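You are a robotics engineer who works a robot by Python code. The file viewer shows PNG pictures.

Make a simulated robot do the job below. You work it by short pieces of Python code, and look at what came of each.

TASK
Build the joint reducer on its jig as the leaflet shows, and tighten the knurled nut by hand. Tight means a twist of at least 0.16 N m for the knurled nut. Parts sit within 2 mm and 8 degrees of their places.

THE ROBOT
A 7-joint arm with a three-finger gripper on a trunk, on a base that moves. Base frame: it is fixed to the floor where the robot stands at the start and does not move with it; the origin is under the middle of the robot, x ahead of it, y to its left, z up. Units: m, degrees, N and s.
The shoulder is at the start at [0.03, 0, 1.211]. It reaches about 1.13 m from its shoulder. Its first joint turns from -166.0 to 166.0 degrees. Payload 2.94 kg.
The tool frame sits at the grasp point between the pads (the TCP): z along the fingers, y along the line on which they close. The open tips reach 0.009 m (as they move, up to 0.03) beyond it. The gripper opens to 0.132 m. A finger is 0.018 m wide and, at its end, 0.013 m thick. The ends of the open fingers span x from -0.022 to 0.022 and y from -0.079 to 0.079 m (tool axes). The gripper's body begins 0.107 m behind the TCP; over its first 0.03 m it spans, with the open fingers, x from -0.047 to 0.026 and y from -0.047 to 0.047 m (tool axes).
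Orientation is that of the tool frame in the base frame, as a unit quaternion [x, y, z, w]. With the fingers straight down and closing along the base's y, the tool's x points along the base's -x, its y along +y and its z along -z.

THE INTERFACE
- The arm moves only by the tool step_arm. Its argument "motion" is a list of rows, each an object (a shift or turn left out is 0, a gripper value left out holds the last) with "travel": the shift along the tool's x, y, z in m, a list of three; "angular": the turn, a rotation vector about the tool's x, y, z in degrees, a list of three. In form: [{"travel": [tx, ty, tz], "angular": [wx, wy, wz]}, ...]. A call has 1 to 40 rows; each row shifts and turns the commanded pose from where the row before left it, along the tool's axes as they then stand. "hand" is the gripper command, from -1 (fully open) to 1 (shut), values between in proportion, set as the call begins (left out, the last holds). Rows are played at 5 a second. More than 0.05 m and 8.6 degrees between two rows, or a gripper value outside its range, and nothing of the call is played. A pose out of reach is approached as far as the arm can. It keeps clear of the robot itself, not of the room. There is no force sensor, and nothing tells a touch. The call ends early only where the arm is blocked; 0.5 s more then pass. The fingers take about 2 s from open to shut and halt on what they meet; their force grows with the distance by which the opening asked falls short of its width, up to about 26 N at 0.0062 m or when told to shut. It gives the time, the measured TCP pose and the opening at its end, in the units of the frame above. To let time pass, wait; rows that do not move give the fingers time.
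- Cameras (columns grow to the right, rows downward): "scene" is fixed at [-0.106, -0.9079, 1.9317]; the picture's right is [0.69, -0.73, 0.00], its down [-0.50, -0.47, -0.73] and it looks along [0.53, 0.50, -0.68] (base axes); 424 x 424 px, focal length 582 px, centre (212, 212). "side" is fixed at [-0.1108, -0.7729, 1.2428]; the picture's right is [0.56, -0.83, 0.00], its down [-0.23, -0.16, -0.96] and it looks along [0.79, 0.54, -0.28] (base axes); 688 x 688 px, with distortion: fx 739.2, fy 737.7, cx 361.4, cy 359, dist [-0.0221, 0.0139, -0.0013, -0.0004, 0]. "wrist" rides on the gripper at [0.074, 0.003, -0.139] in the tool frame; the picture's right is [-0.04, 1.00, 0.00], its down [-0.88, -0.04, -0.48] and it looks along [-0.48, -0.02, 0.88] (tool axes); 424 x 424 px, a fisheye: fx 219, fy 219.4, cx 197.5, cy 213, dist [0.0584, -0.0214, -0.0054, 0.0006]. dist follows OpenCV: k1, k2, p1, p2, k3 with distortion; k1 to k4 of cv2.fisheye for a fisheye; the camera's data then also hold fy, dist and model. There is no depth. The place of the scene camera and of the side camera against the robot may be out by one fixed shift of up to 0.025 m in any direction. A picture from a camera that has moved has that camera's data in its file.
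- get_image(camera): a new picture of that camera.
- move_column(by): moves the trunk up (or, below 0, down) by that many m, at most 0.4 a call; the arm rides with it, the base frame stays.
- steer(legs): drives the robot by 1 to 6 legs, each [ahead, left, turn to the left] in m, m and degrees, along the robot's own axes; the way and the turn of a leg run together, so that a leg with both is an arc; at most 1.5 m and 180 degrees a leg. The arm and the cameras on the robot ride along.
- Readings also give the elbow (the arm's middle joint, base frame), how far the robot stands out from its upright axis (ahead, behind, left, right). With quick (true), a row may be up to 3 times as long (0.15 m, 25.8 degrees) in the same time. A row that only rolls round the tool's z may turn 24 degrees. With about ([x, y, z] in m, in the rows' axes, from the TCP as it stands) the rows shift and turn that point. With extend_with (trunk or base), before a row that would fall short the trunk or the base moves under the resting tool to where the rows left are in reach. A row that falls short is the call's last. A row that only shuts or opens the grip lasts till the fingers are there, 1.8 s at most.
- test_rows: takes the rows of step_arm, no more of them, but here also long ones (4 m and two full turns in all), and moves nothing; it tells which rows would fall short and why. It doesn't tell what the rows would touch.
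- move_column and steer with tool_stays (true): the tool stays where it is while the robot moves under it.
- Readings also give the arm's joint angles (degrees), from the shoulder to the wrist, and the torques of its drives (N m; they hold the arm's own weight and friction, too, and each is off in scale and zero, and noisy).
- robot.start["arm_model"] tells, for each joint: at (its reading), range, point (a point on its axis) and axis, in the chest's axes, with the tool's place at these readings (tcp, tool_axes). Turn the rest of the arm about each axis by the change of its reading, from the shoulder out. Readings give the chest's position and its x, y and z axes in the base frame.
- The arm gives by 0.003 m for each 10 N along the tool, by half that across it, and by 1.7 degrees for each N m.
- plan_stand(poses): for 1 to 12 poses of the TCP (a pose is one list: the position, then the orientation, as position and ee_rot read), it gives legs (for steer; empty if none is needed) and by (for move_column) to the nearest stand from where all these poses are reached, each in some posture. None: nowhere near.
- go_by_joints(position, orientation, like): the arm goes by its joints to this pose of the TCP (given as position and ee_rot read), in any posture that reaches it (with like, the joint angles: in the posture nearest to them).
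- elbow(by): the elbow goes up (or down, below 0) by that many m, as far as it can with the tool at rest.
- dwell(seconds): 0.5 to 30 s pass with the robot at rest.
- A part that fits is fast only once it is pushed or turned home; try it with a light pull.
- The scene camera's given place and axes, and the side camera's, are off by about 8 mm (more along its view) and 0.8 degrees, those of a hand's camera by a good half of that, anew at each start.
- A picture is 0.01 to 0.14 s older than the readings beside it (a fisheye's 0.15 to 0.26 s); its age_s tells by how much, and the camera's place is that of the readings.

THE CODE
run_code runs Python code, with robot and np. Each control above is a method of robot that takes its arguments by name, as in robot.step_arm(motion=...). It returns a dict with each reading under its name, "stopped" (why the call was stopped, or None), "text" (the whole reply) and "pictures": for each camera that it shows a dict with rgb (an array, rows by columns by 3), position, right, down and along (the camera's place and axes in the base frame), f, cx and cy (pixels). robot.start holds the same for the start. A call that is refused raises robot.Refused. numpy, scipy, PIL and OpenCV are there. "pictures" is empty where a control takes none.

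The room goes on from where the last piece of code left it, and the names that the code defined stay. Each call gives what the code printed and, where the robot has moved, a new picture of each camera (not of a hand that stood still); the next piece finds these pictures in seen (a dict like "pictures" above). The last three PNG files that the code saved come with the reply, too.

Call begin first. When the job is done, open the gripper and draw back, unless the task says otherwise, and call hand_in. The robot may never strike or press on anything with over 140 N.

Request:
begin()

```text
The code runs in /workdir/runs/start0.
time: 0.0
position: [0.1708, -0.468, 1.2]
ee_rot: [-0.001, 1.0, 0.001, -0.001]
grip_width: 0.132
joint angles: [73.4, -0.3, 17.9, 101.8, 0.0, 60.5, -73.4]
joint torques: [2.65, -15.42, -14.81, -14.29, 0.22, 0.23, -0.13]
elbow: [0.06, -0.1038, 1.6342]
trunk travel left (down, up): [-0.275, 0.265]
robot x, y, heading: [0.0011, 0.0057, -0.0]
stands out: [0.27, 0.27, 0.27, 0.557]
chest position: [0.0015, -0.0027, 1.2098]
chest axes: [[1.0, 0.0, -0.0014], [0.0, 1.0, 0.002], [0.0014, -0.002, 1.0]]
at 0 s; pictures: scene, wrist, side
```

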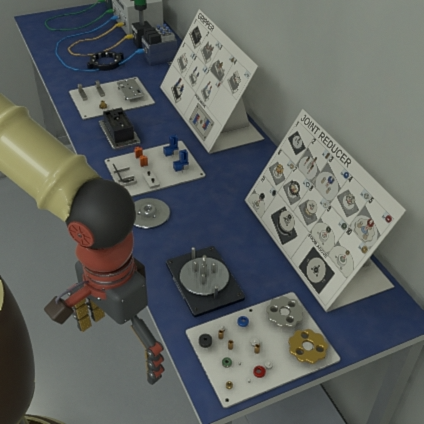

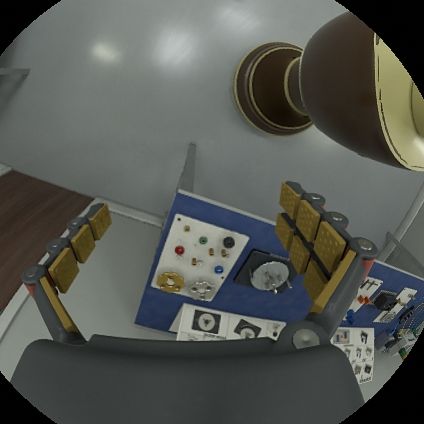

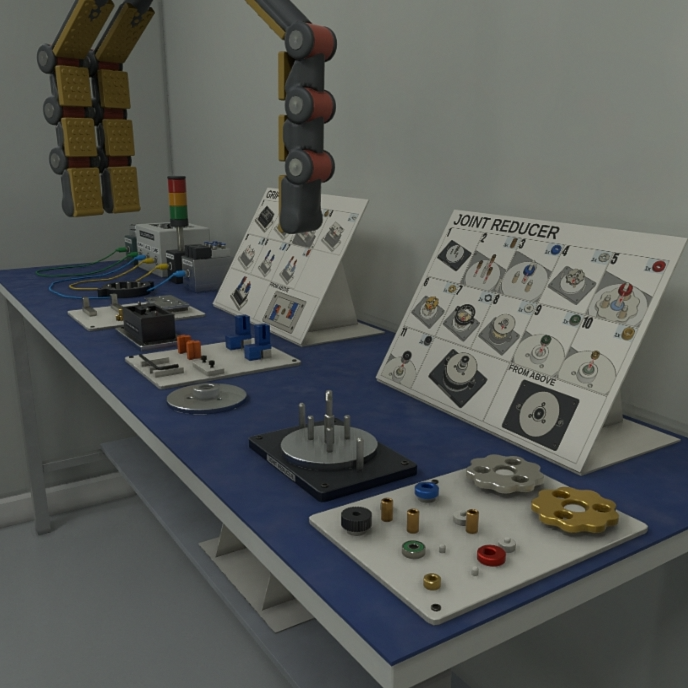

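```python
import numpy as np, cv2, json
from PIL import Image
s=robot.start
for k,v in s.items():
    if k!='pictures': print(k, v)
for c,p in s['pictures'].items():
    print(c,{k:(v if k!='rgb' else v.shape) for k,v in p.items()})
def zoom(img,box,f,name):
    x0,y0,x1,y1=box
    im=Image.fromarray(np.asarray(img)[y0:y1,x0:x1]).resize((int((x1-x0)*f),int((y1-y0)*f)),Image.LANCZOS)
    im.save(name)
zoom(s['pictures']['side']['rgb'],(370,195,688,480),4,'a.png')
zoom(s['pictures']['side']['rgb'],(230,370,660,640),3,'b.png')
```

```text
stopped None
text time: 0.0
position: [0.1708, -0.468, 1.2]
ee_rot: [-0.001, 1.0, 0.001, -0.001]
grip_width: 0.132
joint angles: [73.4, -0.3, 17.9, 101.8, 0.0, 60.5, -73.4]
joint torques: [2.65, -15.42, -14.81, -14.29, 0.22, 0.23, -0.13]
elbow: [0.06, -0.1038, 1.6342]
trunk travel left (down, up): [-0.275, 0.265]
robot x, y, heading: [0.0011, 0.0057, -0.0]
stands out: [0.27, 0.27, 0.27, 0.557]
chest position: [0.0015, -0.0027, 1.2098]
chest axes: [[1.0, 0.0, -0.0014], [0.0, 1.0, 0.002], [0.0014, -0.002, 1.0]]
time 0.0
position [0.1708, -0.468, 1.2]
ee_rot [-0.001, 1.0, 0.001, -0.001]
grip_width 0.132
joint angles [73.4, -0.3, 17.9, 101.8, 0.0, 60.5, -73.4]
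joint torques [2.65, -15.42, -14.81, -14.29, 0.22, 0.23, -0.13]
elbow [0.06, -0.1038, 1.6342]
trunk travel left (down, up) [-0.275, 0.265]
robot x, y, heading [0.0011, 0.0057, -0.0]
stands out [0.27, 0.27, 0.27, 0.557]
chest position [0.0015, -0.0027, 1.2098]
chest axes [[1.0, 0.0, -0.0014], [0.0, 1.0, 0.002], [0.0014, -0.002, 1.0]]
arm_model {'at': [73.39, -0.29, 17.89, 101.8, 0.0, 60.54, -73.39], 'range': [[-164.0, 164.0], [-84.0, 118.0], [-26.0, 95.0], [2.0, 147.0], [-164.0, 164.0], [-115.0, 115.0], [-172.0, 172.0]], 'point': [[0.0286, 0.0021, -0.1769], [0.0283, 0.0024, 0.0011], [0.0277, 0.004, 0.2247], [0.0581, -0.0984, 0.4255], [0.0968, -0.2283, 0.3972], [0.1669, -0.4629, 0.2599], [0.1671, -0.4631, 0.1899]], 'axis': [[0.0014, -0.002, -1.0], [0.9583, 0.2859, 0.0008], [0.9583, 0.2859, 0.0008], [0.9583, 0.2859, 0.0008], [0.2498, -0.8358, -0.4889], [0.9583, 0.2859, 0.0008], [0.0017, -0.003, -1.0]], 'slides': [False, False, False, False, False, False, False], 'tcp': [0.1674, -0.4637, -0.0081], 'tool_axes': [[-1.0, 0.0, -0.0017], [0.0, 1.0, -0.003], [0.0017, -0.003, -1.0]]}
scene {'position': array([-0.106 , -0.9079,  1.9317]), 'right': array([ 0.687 , -0.7267,  0.    ]), 'down': array([-0.4975, -0.4703, -0.7289]), 'along': array([ 0.5297,  0.5007, -0.6846]), 'f': 582.5, 'cx': 212.0, 'cy': 212.0, 'age_s': 0.079, 'rgb': (424, 424, 3)}
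wrist {'position': array([ 0.0964, -0.4657,  1.338 ]), 'right': array([4.220e-02, 9.991e-01, 9.000e-04]), 'down': array([ 0.8792, -0.0376,  0.4749]), 'along': array([ 0.4745, -0.0193, -0.88  ]), 'f': 219.0, 'cx': 197.5, 'cy': 213.0, 'fy': 219.4, 'dist': array([ 0.0584, -0.0214, -0.0054,  0.0006]), 'model': 'fisheye', 'age_s': 0.231, 'rgb': (424, 424, 3)}
side {'position': array([-0.1108, -0.7729,  1.2428]), 'right': array([ 0.5635, -0.8261,  0.    ]), 'down': array([-0.2339, -0.1596, -0.9591]), 'along': array([ 0.7923,  0.5405, -0.2831]), 'f': 739.2, 'cx': 361.4, 'cy': 359.0, 'fy': 737.7, 'dist': array([-0.0221,  0.0139, -0.0013, -0.0004,  0.    ]), 'model': 'radial', 'age_s': 0.078, 'rgb': (688, 688, 3)}
at 0 s; pictures: a.png, b.png
```

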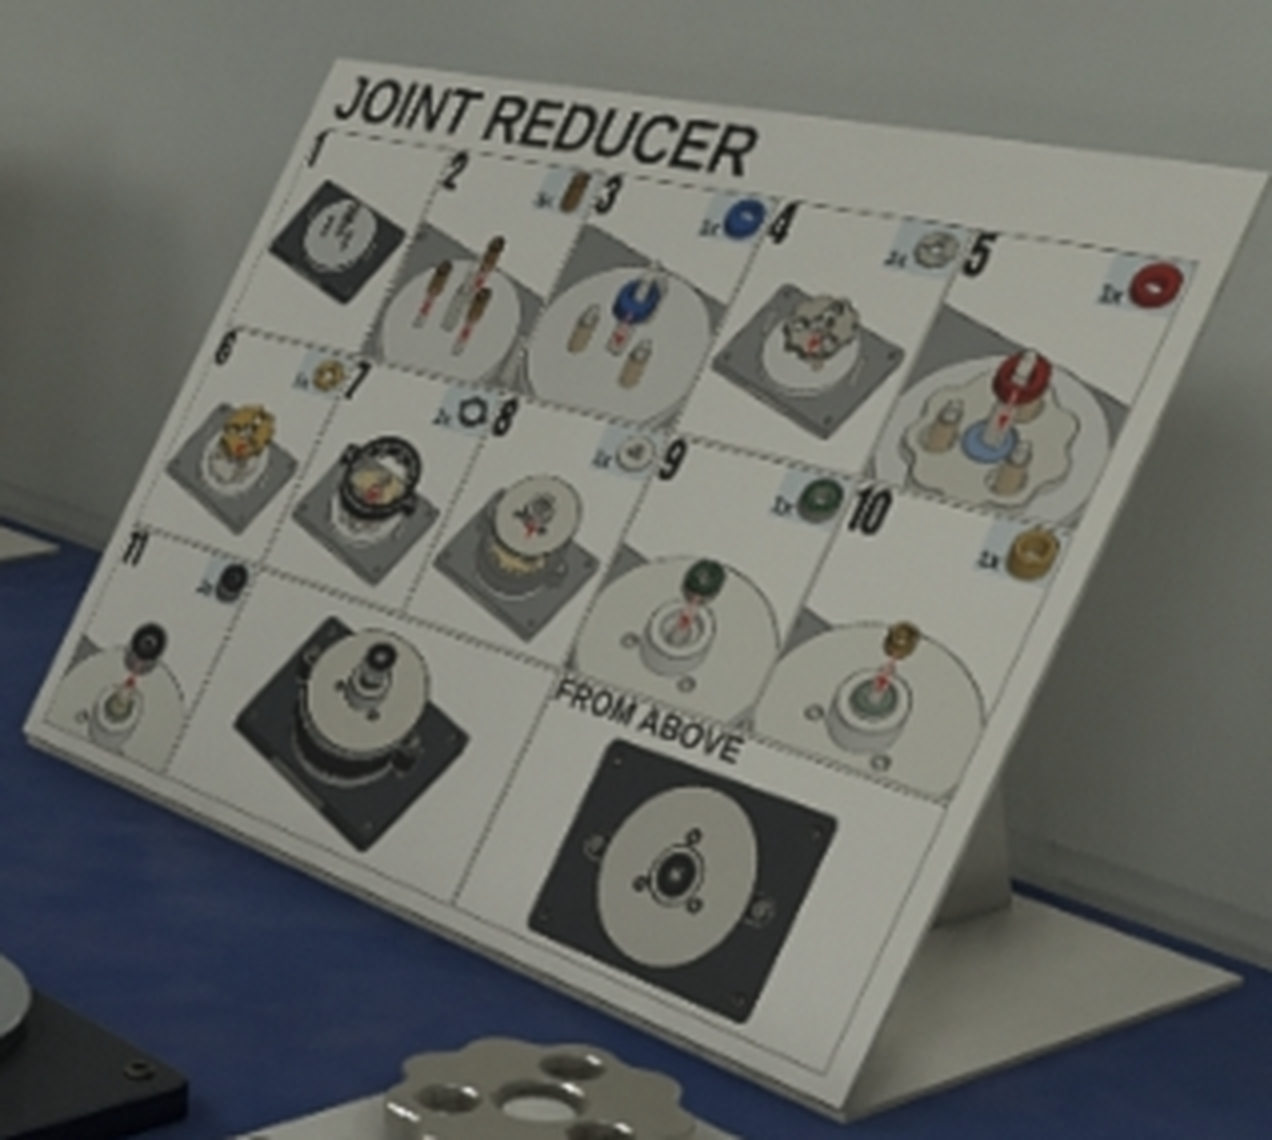

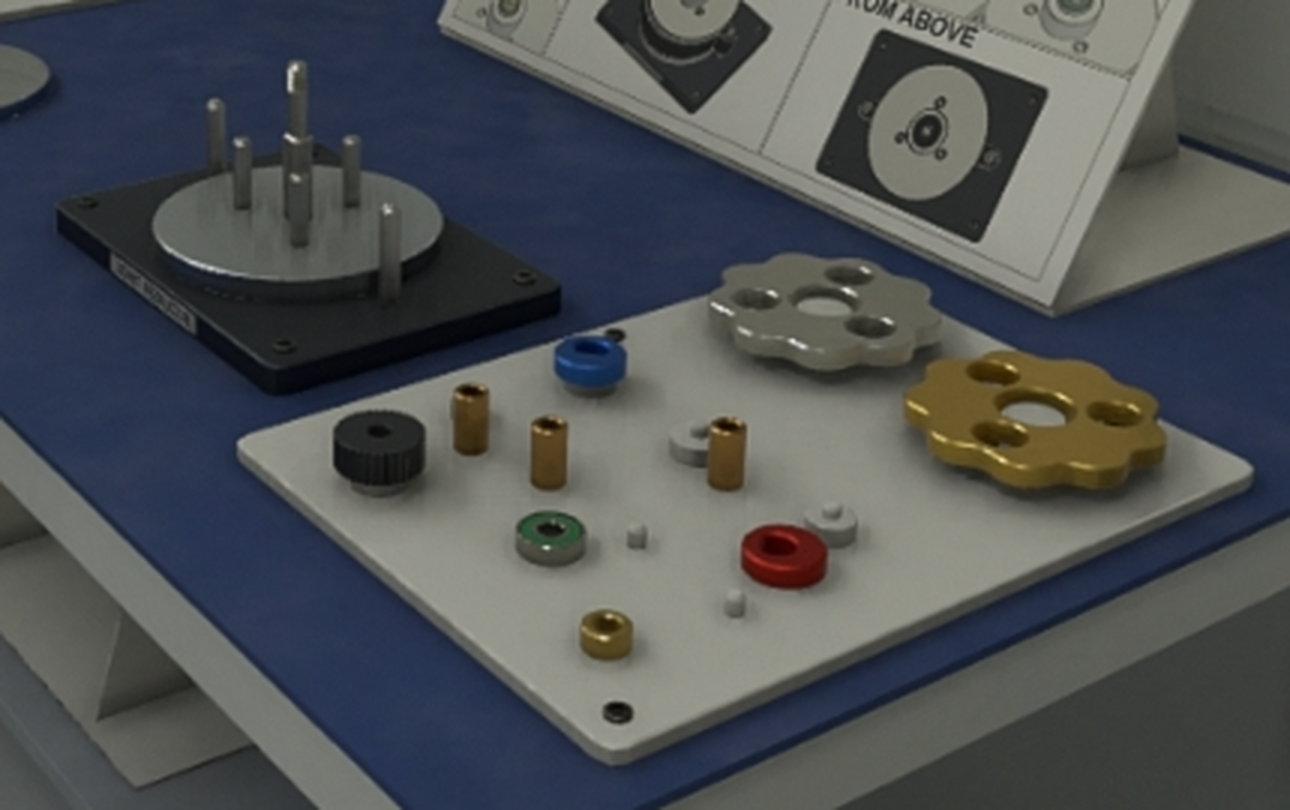

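```python
from scipy.spatial.transform import Rotation as Rot
def camR(p): return np.stack([p['right'],p['down'],p['along']],0)
def proj(p,X):
    X=np.atleast_2d(np.asarray(X,float)); c=(X-p['position'])@camR(p).T
    fy=p.get('fy',p['f']); m=p.get('model')
    if m=='fisheye':
        r=np.hypot(c[:,0],c[:,1])+1e-12; th=np.arctan2(r,c[:,2]); k=p['dist']
        td=th*(1+k[0]*th**2+k[1]*th**4+k[2]*th**6+k[3]*th**8)
        x=c[:,0]/r*td; y=c[:,1]/r*td
    else:
        x=c[:,0]/c[:,2]; y=c[:,1]/c[:,2]
        if m=='radial':
            k1,k2,p1,p2,k3=p['dist']; r2=x*x+y*y; s=1+k1*r2+k2*r2**2+k3*r2**3
            x,y=x*s+2*p1*x*y+p2*(r2+2*x*x), y*s+p1*(r2+2*y*y)+2*p2*x*y
    return np.stack([p['f']*x+p['cx'],fy*y+p['cy']],1)
def rays(p,uv):
    uv=np.atleast_2d(np.asarray(uv,float)); fy=p.get('fy',p['f']); m=p.get('model')
    x=(uv[:,0]-p['cx'])/p['f']; y=(uv[:,1]-p['cy'])/fy
    if m=='fisheye':
        td=np.hypot(x,y)+1e-12; th=td.copy(); k=p['dist']
        for _ in range(15):
            f=th*(1+k[0]*th**2+k[1]*th**4+k[2]*th**6+k[3]*th**8)-td
            df=1+3*k[0]*th**2+5*k[1]*th**4+7*k[2]*th**6+9*k[3]*th**8
            th-=f/df
        d=np.stack([np.sin(th)*x/td,np.sin(th)*y/td,np.cos(th)],1)
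    else:
        if m=='radial':
            K=np.array([[p['f'],0,p['cx']],[0,fy,p['cy']],[0,0,1]])
            q=cv2.undistortPoints(uv.reshape(-1,1,2),K,np.asarray(p['dist'])).reshape(-1,2); x,y=q[:,0],q[:,1]
        d=np.stack([x,y,np.ones_like(x)],1); d/=np.linalg.norm(d,axis=1)[:,None]
    return d@camR(p)
def onz(p,uv,z):
    d=rays(p,uv); t=(z-p['position'][2])/d[:,2]; return p['position']+d*t[:,None]
def tri(obs):
    A=np.zeros((3,3)); b=np.zeros(3)
    for p,uv in obs:
        d=rays(p,uv)[0]; M=np.eye(3)-np.outer(d,d); A+=M; b+=M@p['position']
    X=np.linalg.solve(A,b)
    return X,[np.round(proj(p,X)[0]-uv,1) for p,uv in obs]
np.set_printoptions(precision=4,suppress=True,linewidth=160)
P=s['pictures']
for n,a,b,c in [('nut',(205,340),(356,515),(229,242)),('red',(260,371),(491,553),(179,250)),('gold',(308,346),(575,507),(170,282)),('blue',(243,321),(427,489),(219,269)),('cover',(149,211),(207,390),None),('ring',(105,60),(125,288),None),('jigplate',(205,276),(329,444),(270,276)),('leafTL',(303,109),(454,210),None),('leafBR',(327,311),(581,474),None),('leafTR',(405,208),(687,238),None),('leafBL',(245,202),(376,379),None)]:
    o=[(P['scene'],a),(P['side'],b)]
    print(n,tri(o), tri(o+[(P['wrist'],c)]) if c else '')
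zoom(P['scene']['rgb'],(0,0,260,260),4,'a.png')
zoom(P['side']['rgb'],(0,170,330,430),4,'b.png')
```

```text
nut (array([ 0.393 , -0.4199,  0.9109]), [array([1.3, 0.5]), array([-3. , -0.8])]) (array([ 0.408 , -0.4074,  0.8998]), [array([ 2. , -4.3]), array([-4.7, -0.2]), array([-2.5, -3. ])])
red (array([ 0.4205, -0.5448,  0.8996]), [array([0.8, 0.5]), array([-2.1, -0.8])]) (array([ 0.4387, -0.534 ,  0.8852]), [array([ 2.1, -4.6]), array([-5.3,  0.8]), array([-2.4, -2.8])])
gold (array([ 0.529 , -0.5819,  0.9077]), [array([0.7, 0.5]), array([-1.7, -0.7])]) (array([ 0.549 , -0.5714,  0.8937]), [array([ 1.6, -4.5]), array([-6.5,  1.2]), array([-2.9, -2.2])])
blue (array([ 0.4858, -0.4432,  0.9059]), [array([1.1, 0.5]), array([-2.5, -0.8])]) (array([ 0.5012, -0.4314,  0.8957]), [array([ 1.5, -3.9]), array([-5.2, -0.2]), array([-2.7, -2.4])])
cover (array([ 0.5784, -0.0391,  0.9073]), [array([0.4, 0.1]), array([-0.7, -0.2])]) 
ring (array([0.9954, 0.6566, 0.9102]), [array([-0.2, -0. ]), array([ 0.3, -0. ])]) 
jigplate (array([ 0.5196, -0.2961,  0.9077]), [array([0.6, 0.2]), array([-1.1, -0.3])]) (array([ 0.53  , -0.2866,  0.9041]), [array([ 0.7, -3.5]), array([-2.3, -2.2]), array([-2.4, -2.9])])
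leafTL (array([ 0.9254, -0.2388,  1.1411]), [array([ 0., -0.]), array([-0., -0.])]) 
leafBR (array([ 0.6425, -0.5519,  0.8897]), [array([0.5, 0.4]), array([-1.2, -0.5])]) 
leafTR (array([ 0.7802, -0.6041,  1.1398]), [array([1.3, 0.7]), array([-2.6, -0.7])]) 
leafBL (array([ 0.7837, -0.1883,  0.896 ]), [array([0.4, 0.1]), array([-0.7, -0.2])])
at 0 s; pictures: a.png, b.png
```

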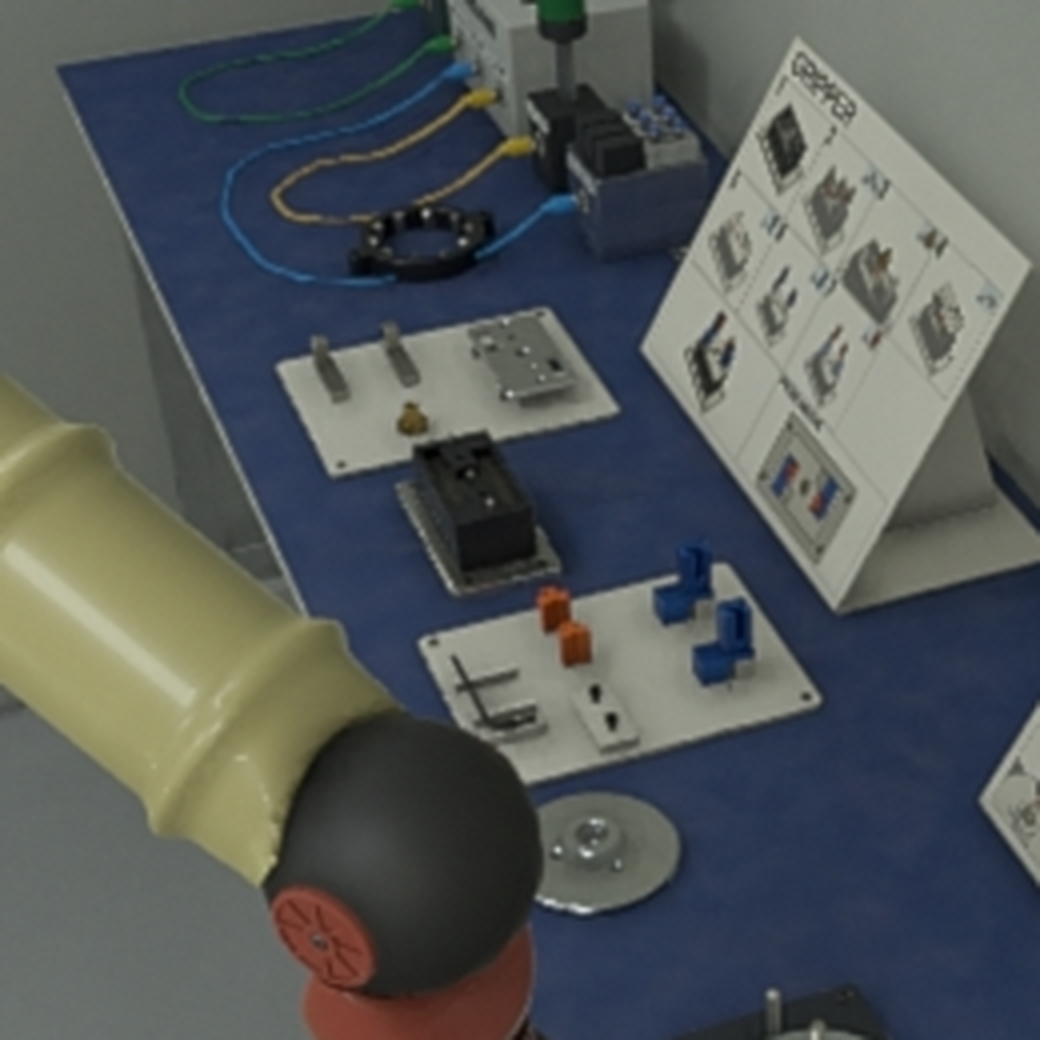

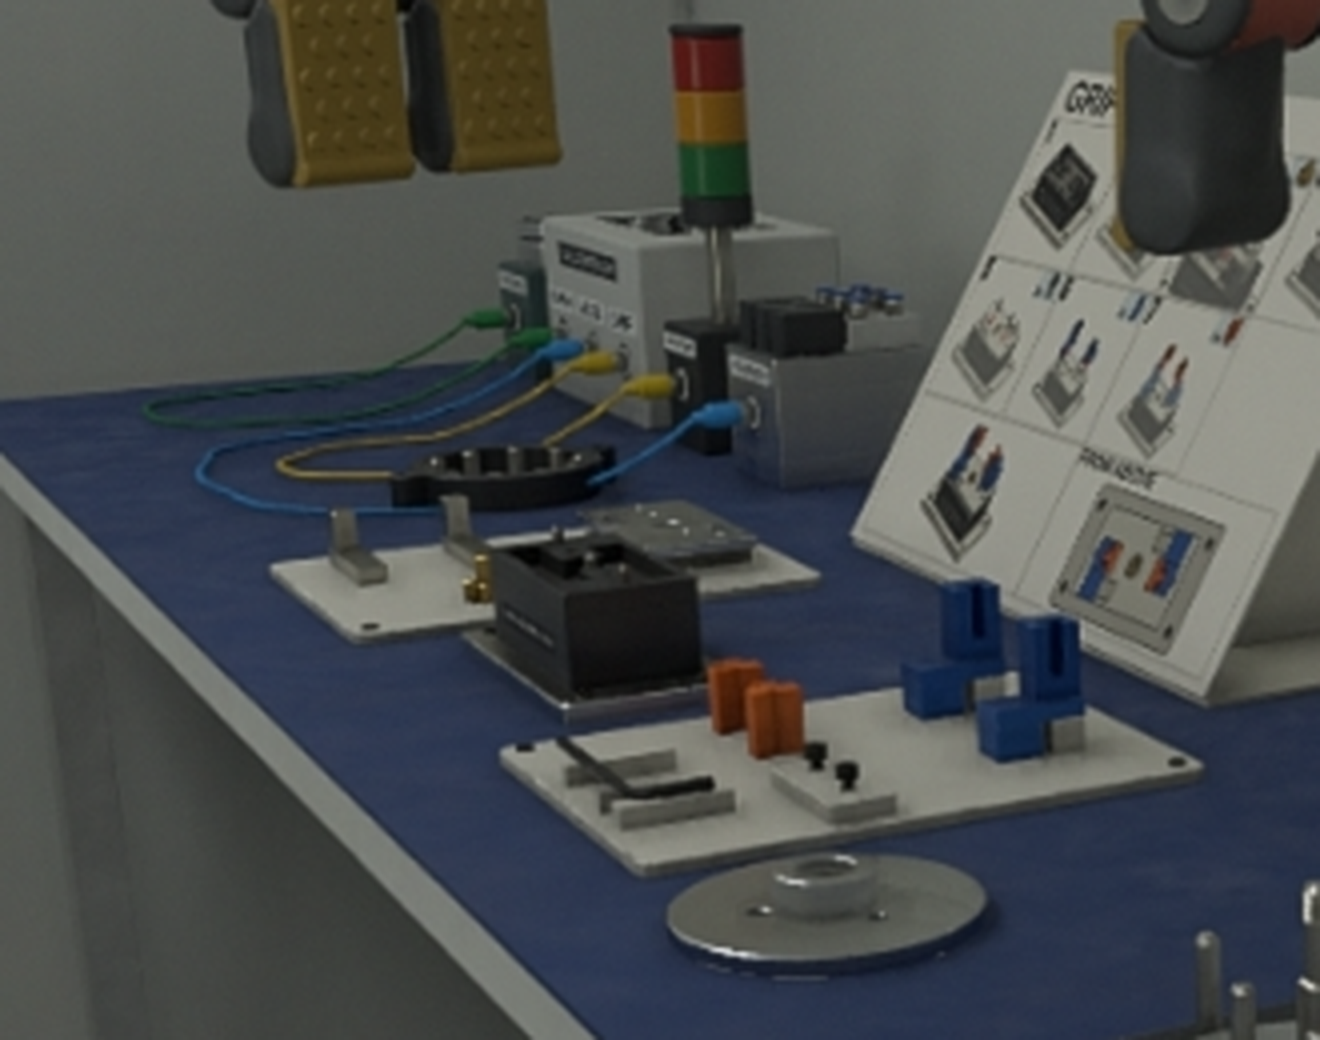

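```python
import pickle
def Rdown(yaw): return Rot.from_euler('z',yaw,degrees=True).as_matrix()@np.diag([-1.,1,-1])
class St: pass
S=St(); S.p=np.array(s['position']); S.R=Rot.from_quat(s['ee_rot']).as_matrix(); S.last=s; S.hand=-1
def meas(r=None):
    r=r or S.last
    return np.array(r['position']),Rot.from_quat(r['ee_rot']).as_matrix()
def mkrows(p0,R0,p1,R1,step=0.03,astep=7,nmin=1):
    dv=Rot.from_matrix(R0.T@R1).as_rotvec(); 
    n=int(max(nmin,np.ceil(np.linalg.norm(p1-p0)/step-1e-9),np.ceil(np.degrees(np.linalg.norm(dv))/astep-1e-9)))
    rows=[]; R=R0.copy()
    for i in range(n):
        rows.append({'travel':[float(x) for x in R.T@(p1-p0)/n],'angular':[float(x) for x in np.degrees(dv)/n]})
        R=R@Rot.from_rotvec(dv/n).as_matrix()
    return rows
def report(r):
    p,R=meas(r)
    print('t',r['time'],'pos',p,'err mm',np.round((p-S.p)*1000,1),'ang',np.round(np.degrees(Rot.from_matrix(R@S.R.T).as_rotvec()),2),'w',r['grip_width'],'stopped',r['stopped'])
def go(p=None,R=None,step=0.03,astep=7,hand=None,nmin=1,verbose=True):
    p=S.p.copy() if p is None else np.array(p,float); R=S.R.copy() if R is None else R
    if np.isscalar(R): R=Rdown(R)
    rows=mkrows(S.p,S.R,p,R,step,astep,nmin)
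    for i in range(0,len(rows),40):
        kw={} if hand is None else {'hand':float(hand)}
        r=robot.step_arm(motion=rows[i:i+40],**kw); S.last=r
        if r['stopped']:
            print('STOPPED',r['text']); S.p,S.R=meas(r); return r
    if hand is not None: S.hand=hand
    S.p=p; S.R=R
    if verbose: report(r)
    return r
r=go([0.42,-0.45,1.08],-21)
print(r['text']); print(r['pictures'].keys())
```

```text
t 3.4 pos [ 0.4193 -0.4484  1.0806] err mm [-0.7  1.6  0.6] ang [ 0.11 -0.02 -0.09] w 0.132 stopped None
time: 3.4
position: [0.4193, -0.4484, 1.0806]
ee_rot: [0.183, 0.983, 0.001, 0.0]
grip_width: 0.132
joint angles: [49.2, 17.1, 21.4, 89.7, 0.1, 51.6, -28.2]
joint torques: [2.68, -20.95, -16.89, -13.32, 0.37, 0.25, -0.1]
elbow: [0.1846, -0.181, 1.5738]
joints allow a turn about the tool's z of: [200.0, -140.0]
trunk travel left (down, up): [-0.275, 0.265]
robot x, y, heading: [0.0011, 0.0057, -0.0]
stands out: [0.483, 0.27, 0.27, 0.533]
chest position: [0.0042, -0.0024, 1.2106]
chest axes: [[1.0, 0.0, -0.0032], [0.0, 1.0, 0.0023], [0.0032, -0.0023, 1.0]]
dict_keys([])
at 3 s; pictures: scene, wrist, side
```

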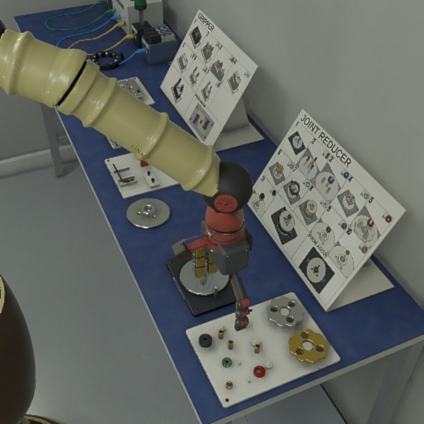

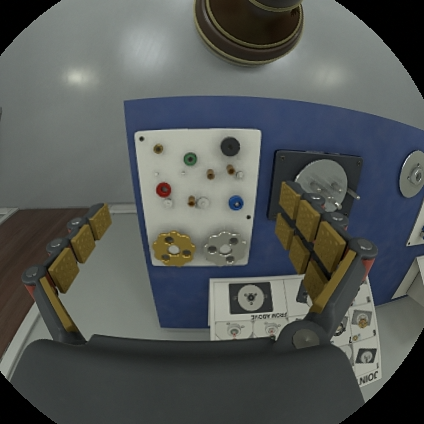

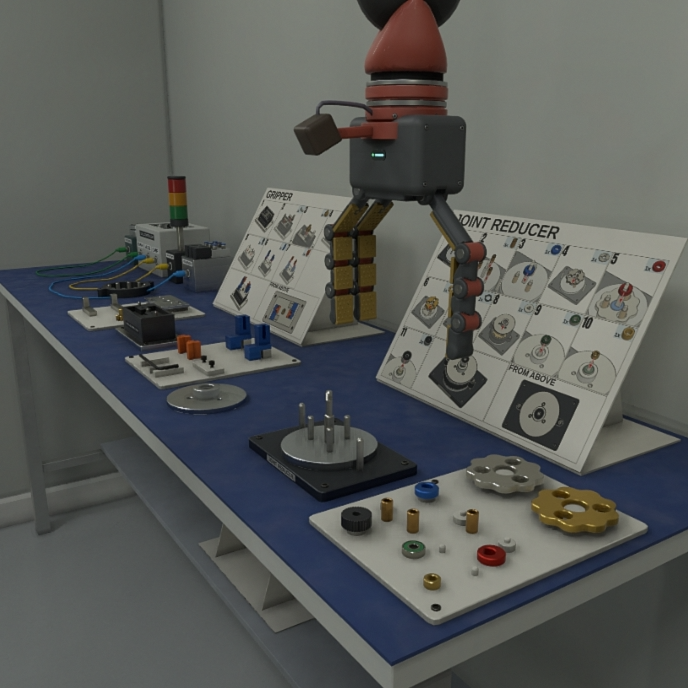

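```python
SHOTS=[]
def snap(cam='wrist',tag=None,wait=False):
    if wait: S.last=robot.dwell(seconds=0.5)
    r=robot.get_image(camera=cam); p=r['pictures'][cam]; p=dict(p)
    p['tcp']=np.array(r['position']); p['q']=np.array(r['ee_rot']); p['w']=r['grip_width']; p['cam']=cam; p['tag']=tag; p['cmdp']=S.p.copy(); p['cmdR']=S.R.copy(); p['j']=r.get('joint angles'); p['time']=r['time']
    SHOTS.append(p); p['id']=len(SHOTS)-1
    return p
def rectify(p,O,U,V,wu,wv,res):
    # plane O + a U + b V ; a in wu, b in wv
    a=np.arange(wu[0],wu[1],res); b=np.arange(wv[0],wv[1],res)
    A,B=np.meshgrid(a,b); X=np.asarray(O)+A.reshape(-1,1)*np.asarray(U)+B.reshape(-1,1)*np.asarray(V)
    uv=proj(p,X).astype(np.float32).reshape(len(b),len(a),2)
    return cv2.remap(np.ascontiguousarray(p['rgb']),uv[...,0],uv[...,1],cv2.INTER_CUBIC)
def save(im,name): Image.fromarray(np.asarray(im).astype(np.uint8)).save(name)
def Rtilt(yaw,t): return Rdown(yaw)@Rot.from_euler('y',t,degrees=True).as_matrix()
LC=np.array([0.795,-0.387,1.012]); LN=np.array([-0.807,0.3135,0.5]); LU=np.array([-0.362,-0.932,0]); LV=np.cross(LU,LN); print(LV)
Rl=Rtilt(-21.2,-31); print(Rl[:,2])
go(LC+LN*0.13,Rl)
p=snap(wait=True)
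print(p.keys())
save(rectify(p,LC,LU,LV,(-0.22,0.22),(-0.17,0.17),0.0004),'a.png')
```

```text
[-0.466   0.181  -0.8656]
[ 0.4802 -0.1863 -0.8572]
t 5.9 pos [ 0.6906 -0.3454  1.0783] err mm [0.5 0.8 1.3] ang [-0.2   0.11 -0.03] w 0.132 stopped None
Traceback (most recent call last):
  File "code4", line 20, in <module>
    p=snap(wait=True)
  File "code4", line 6, in snap
    p['tcp']=np.array(r['position']); p['q']=np.array(r['ee_rot']); p['w']=r['grip_width']; p['cam']=cam; p['tag']=tag; p['cmdp']=S.p.copy(); p['cmdR']=S.R.copy(); p['j']=r.get('joint angles'); p['time']=r['time']
                      ~^^^^^^^^^^^^
KeyError: 'position'
at 6 s; pictures: scene, wrist, side
```

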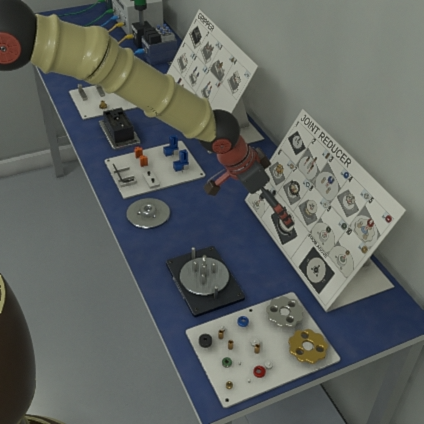

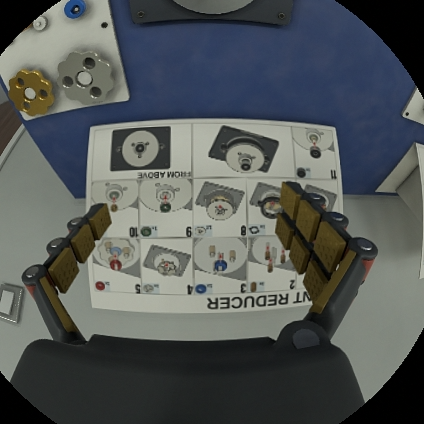

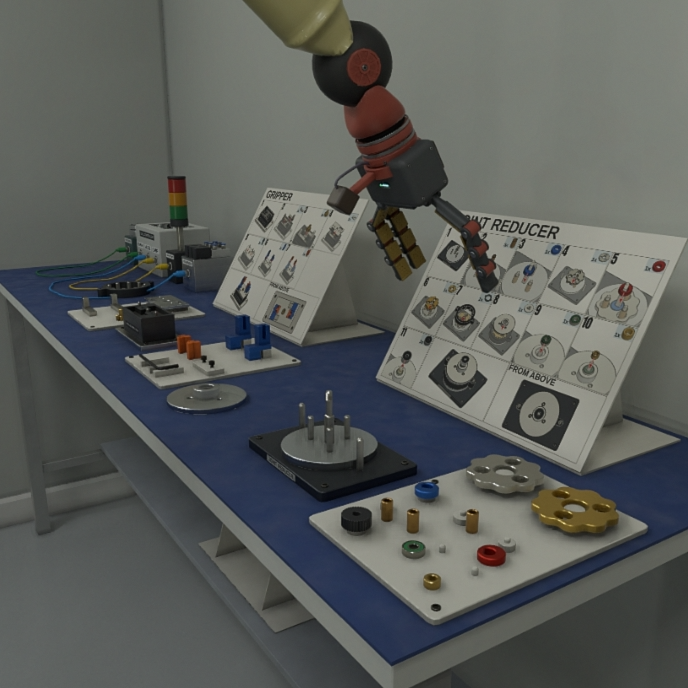

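```python
r=robot.get_image(camera='wrist'); print(r.keys(), r['text']); print({k:v for k,v in r['pictures']['wrist'].items() if k!='rgb'})
def snap(cam='wrist',tag=None,wait=False):
    if wait: S.last=robot.dwell(seconds=0.5)
    p=dict(robot.get_image(camera=cam)['pictures'][cam]); r=S.last
    p['tcp']=np.array(r['position']); p['q']=np.array(r['ee_rot']); p['w']=r['grip_width']; p['cam']=cam; p['tag']=tag; p['cmdp']=S.p.copy(); p['cmdR']=S.R.copy(); p['j']=r.get('joint angles'); p['time']=r['time']
    SHOTS.append(p); p['id']=len(SHOTS)-1
    return p
p=snap(wait=True); print(S.last['position'],S.last['ee_rot'])
for i in range(3):
    p2=snap(wait=True); print(p2['position'],p2['along'],p2['tcp'],p2['q'],np.abs(p2['rgb'].astype(float)-p['rgb']).mean())
print(tri([(p,(89,308)),(P['side'],(687,238)),(P['scene'],(405,208))]))
print(tri([(p,(90,126)),(P['side'],(581,474)),(P['scene'],(327,311))]))
print(tri([(p,(337,121)),(P['side'],(376,379)),(P['scene'],(245,202))]))
save(rectify(p,LC,LU,LV,(-0.22,0.22),(-0.17,0.17),0.0004),'a.png')
```

```text
dict_keys(['stopped', 'text', 'taken', 'pictures']) taken
{'position': array([ 0.5679, -0.293 ,  1.1576]), 'right': array([0.3952, 0.9184, 0.0197]), 'down': array([ 0.4604, -0.2167,  0.8609]), 'along': array([ 0.7948, -0.3312, -0.5085]), 'f': 219.0, 'cx': 197.5, 'cy': 213.0, 'fy': 219.4, 'dist': array([ 0.0584, -0.0214, -0.0054,  0.0006]), 'model': 'fisheye', 'age_s': 0.22}
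[0.6914, -0.3465, 1.0777] [0.176, 0.947, -0.05, 0.263]
[ 0.5677 -0.2931  1.1576] [ 0.7948 -0.3313 -0.5085] [ 0.6913 -0.3465  1.0778] [ 0.176  0.947 -0.05   0.263] 1.2002751572327044
[ 0.5677 -0.2931  1.1576] [ 0.7948 -0.3313 -0.5086] [ 0.6913 -0.3465  1.0778] [ 0.176  0.947 -0.05   0.263] 1.0509244838020648
[ 0.5677 -0.2931  1.1576] [ 0.7948 -0.3313 -0.5085] [ 0.6914 -0.3465  1.0778] [ 0.176  0.947 -0.05   0.263] 7.19625163166014
(array([ 0.8099, -0.5951,  1.1281]), [array([-4.3, -0.9]), array([-6.6,  6.2]), array([ 3.4, -4.3])])
(array([ 0.6806, -0.5381,  0.8618]), [array([-3.8, -2.5]), array([-4.2,  6.8]), array([ 3.6, -5.3])])
(array([ 0.8116, -0.1647,  0.8824]), [array([-7.9, -4.2]), array([-3.6,  0.8]), array([ 0.4, -5.2])])
at 8 s; pictures: scene, wrist, side, a.png
```

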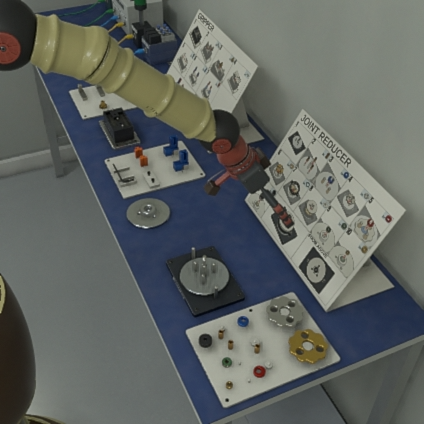

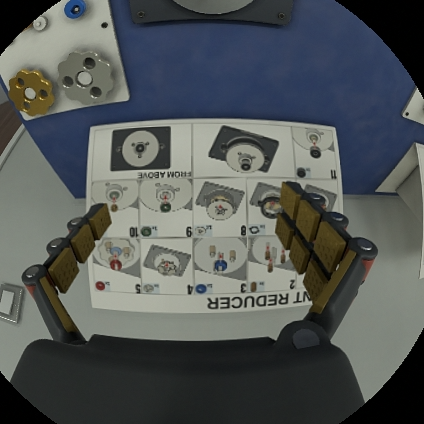

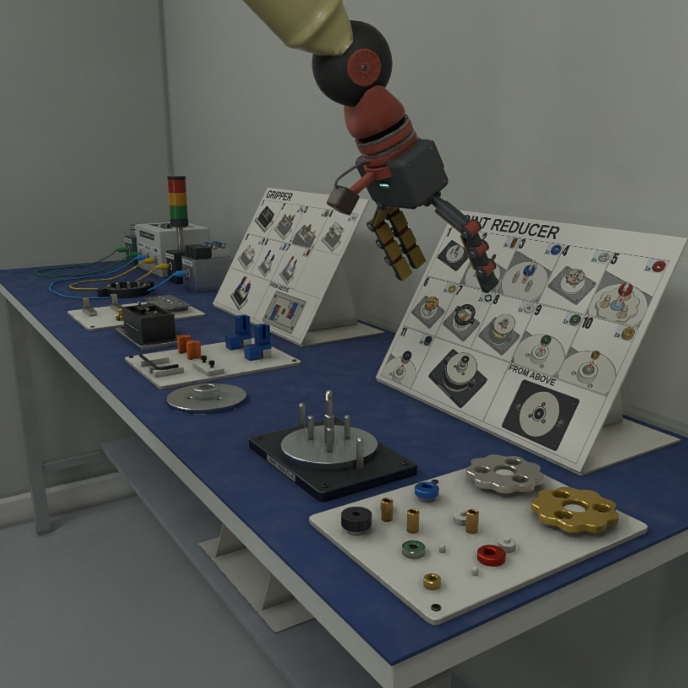

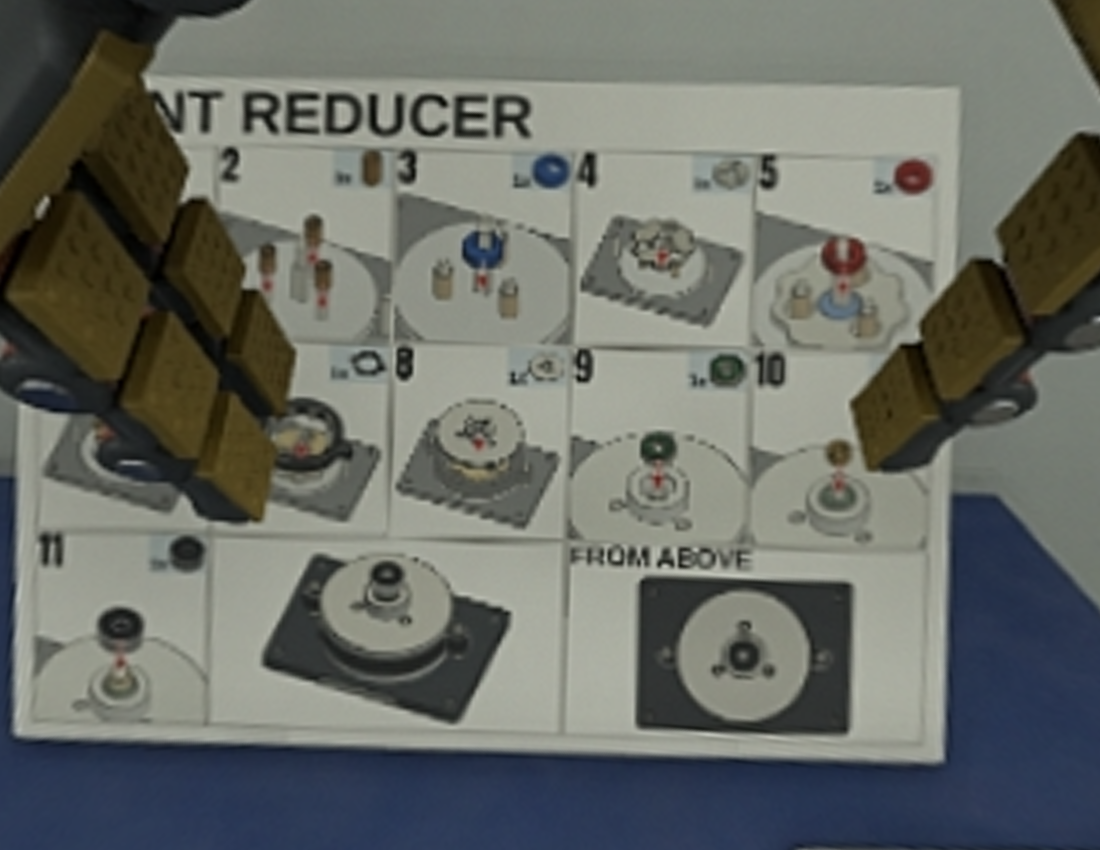

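```python
LS=[]
for (u,v) in [(-0.075,-0.06),(0,-0.06),(0.075,-0.06),(0.13,-0.05),(0.1,0.02),(0,0.02),(-0.1,0.02)]:
    go(LC+LN*0.04+LU*u+LV*v,Rl,verbose=False)
    p=snap(wait=True,tag='leaf'); LS.append((u,v,p))
go(LC+LN*0.13,Rl)
LC2=LC-LN*0.015
ims=[rectify(p,LC2+LU*u+LV*v,LU,LV,(-0.06,0.06),(-0.05,0.05),0.0002) for u,v,p in LS]
save(np.vstack([np.hstack(ims[:2]),np.hstack(ims[2:4])]),'a.png')
ims=[rectify(p,LC2+LU*u+LV*v,LU,LV,(-0.08,0.08),(-0.06,0.13),0.0003) for u,v,p in LS]
save(np.hstack(ims[4:][::-1]),'b.png')
```

```text
t 23.2 pos [ 0.6899 -0.3448  1.0782] err mm [-0.2  1.4  1.2] ang [ 0.11 -0.06  0.06] w 0.132 stopped None
at 23 s; pictures: scene, wrist, side, a.png, b.png
```

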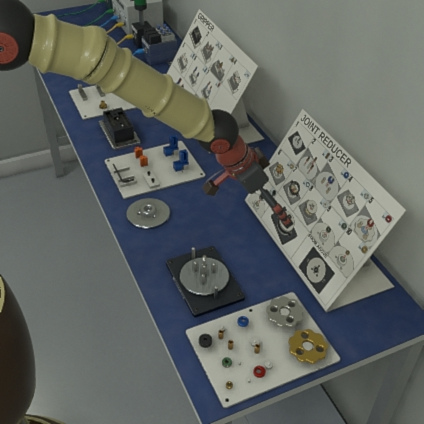

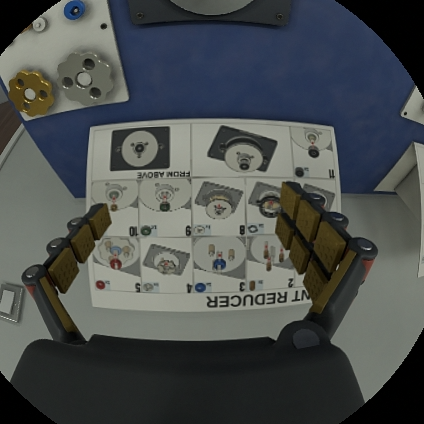

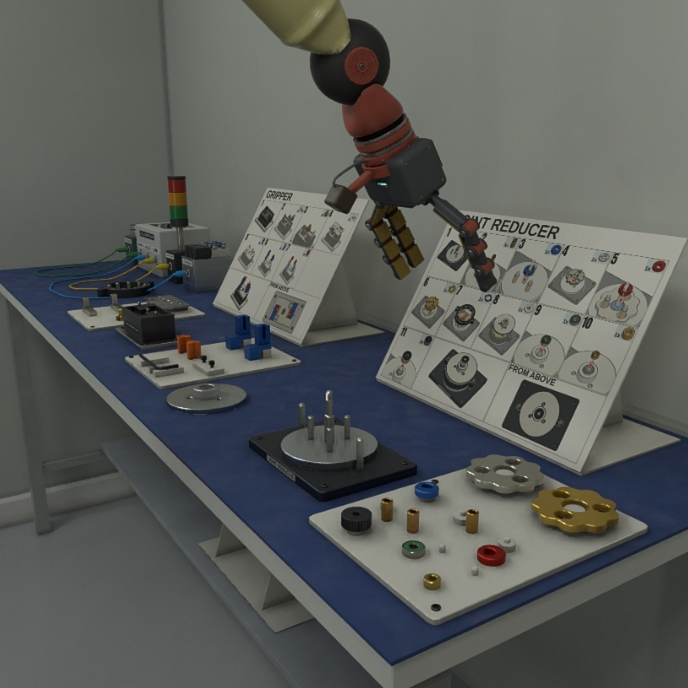

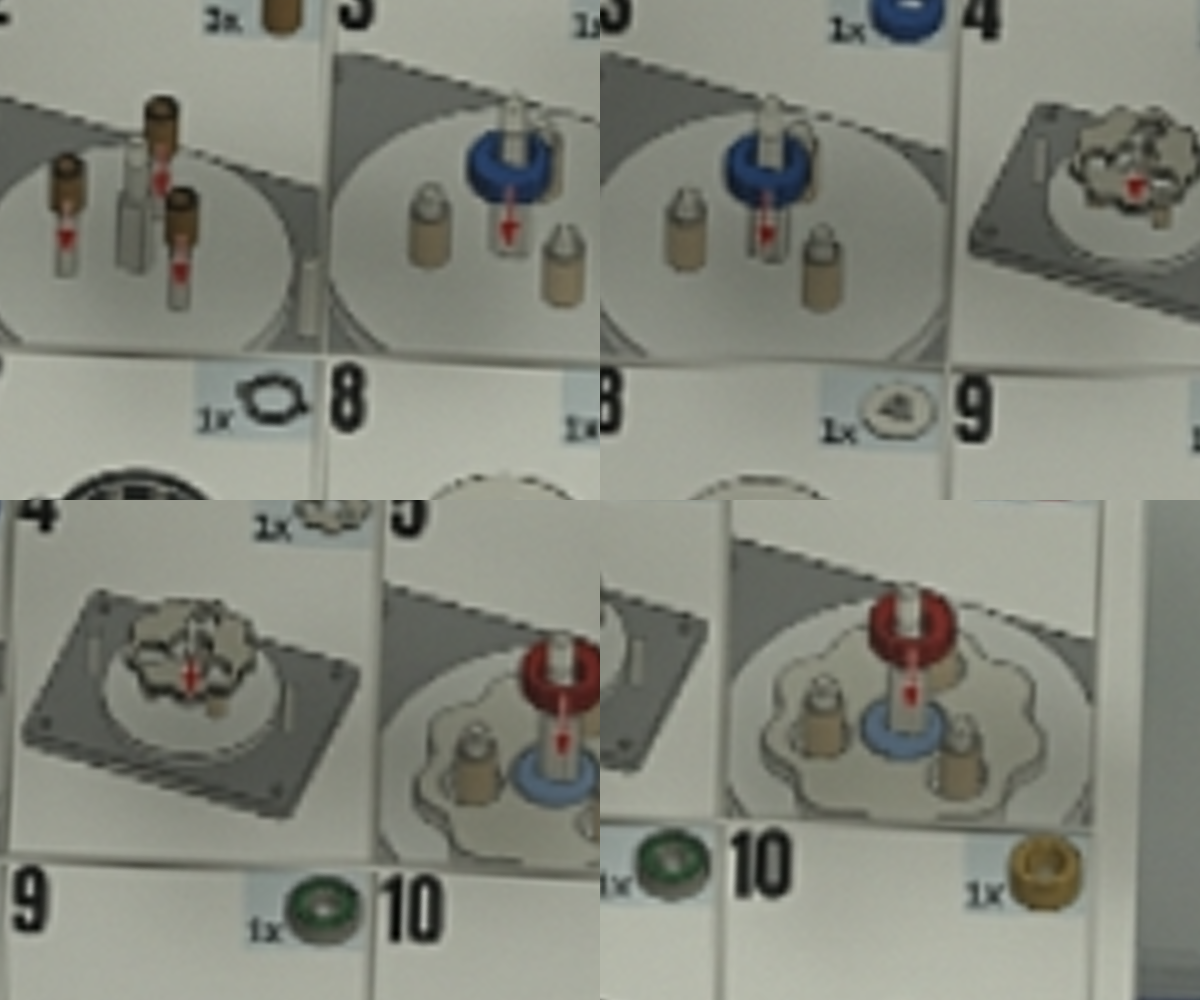

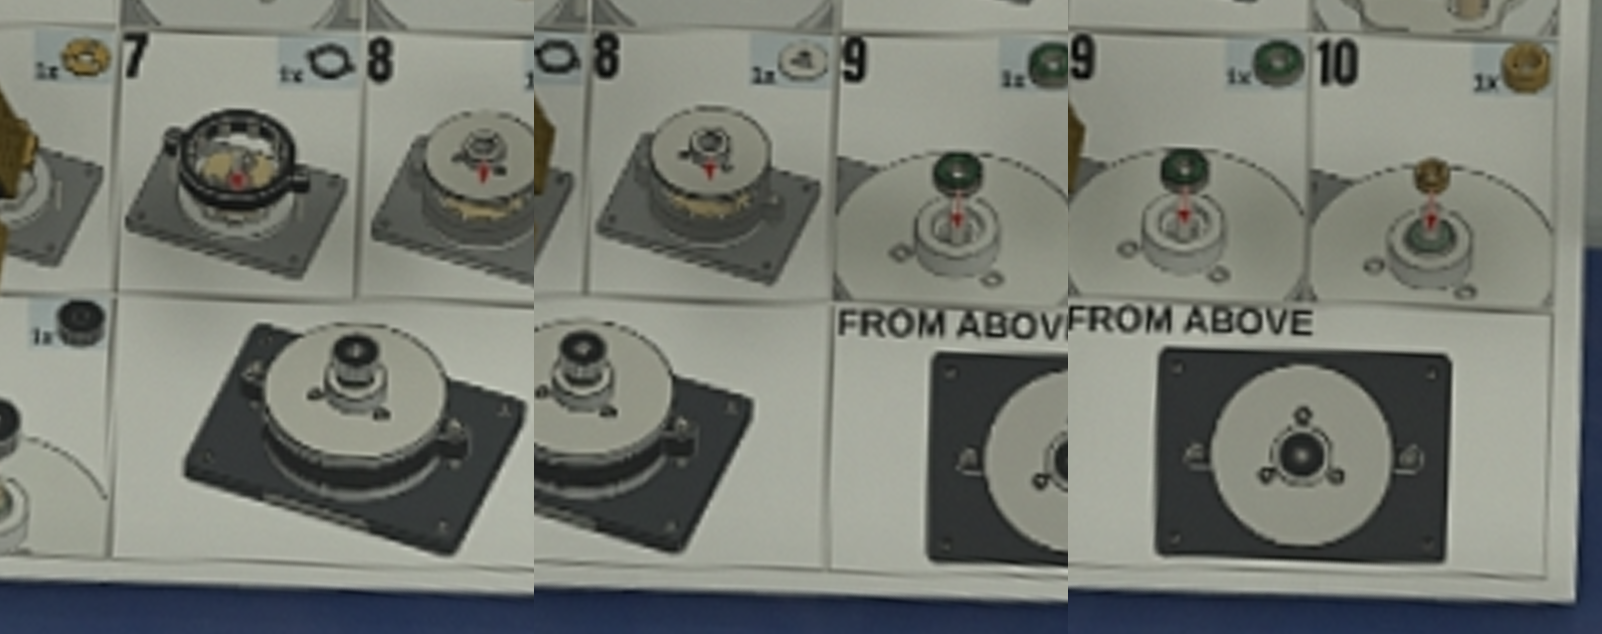

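```python
JC=np.array([0.535,-0.283,0.90])
go([0.6,-0.32,1.08],-21,verbose=False)
JS=[]
for yaw,dz in [(-21,0.11),(-81,0.11),(-141,0.11),(39,0.11),(99,0.11)]:
    go(JC+[0,0,dz],yaw,astep=8,verbose=True)
    JS.append(snap(wait=True,tag='jig'))
go(JC+[0,0,0.11],-21,astep=8)
def crop(p,X,half=60,f=4):
    u,v=proj(p,X)[0]; M=np.array([[f,0,-(u-half)*f],[0,f,-(v-half)*f]])
    return cv2.warpAffine(np.ascontiguousarray(p['rgb']),M,(int(2*half*f),int(2*half*f)),flags=cv2.INTER_CUBIC)
def grid(ims,n):
    ims=list(ims)
    while len(ims)%n: ims.append(np.zeros_like(ims[0]))
    return np.vstack([np.hstack(ims[i:i+n]) for i in range(0,len(ims),n)])
save(grid([crop(p,JC,80,3) for p in JS],3),'a.png')
```

```text
t 26.1 pos [ 0.5323 -0.2818  1.0116] err mm [-2.7  1.2  1.6] ang [-0.38 -0.16 -0.09] w 0.132 stopped None
t 28.9 pos [ 0.534  -0.2826  1.0121] err mm [-1.   0.4  2.1] ang [-0.24 -0.1  -0.08] w 0.132 stopped None
t 31.6 pos [ 0.5321 -0.2826  1.0096] err mm [-2.9  0.4 -0.4] ang [-0.32 -0.11 -0.21] w 0.132 stopped None
t 34.7 pos [ 0.5339 -0.2837  1.0119] err mm [-1.1 -0.7  1.9] ang [ -0.04  -0.31 118.51] w 0.132 stopped None
t 37.4 pos [ 0.5328 -0.2832  1.0102] err mm [-2.2 -0.2  0.2] ang [ -0.16  -0.4  118.67] w 0.132 stopped None
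t 39.8 pos [ 0.5327 -0.2843  1.0116] err mm [-2.3 -1.3  1.6] ang [ -0.34  -0.84 178.04] w 0.132 stopped None
at 40 s; pictures: scene, wrist, side, a.png
```

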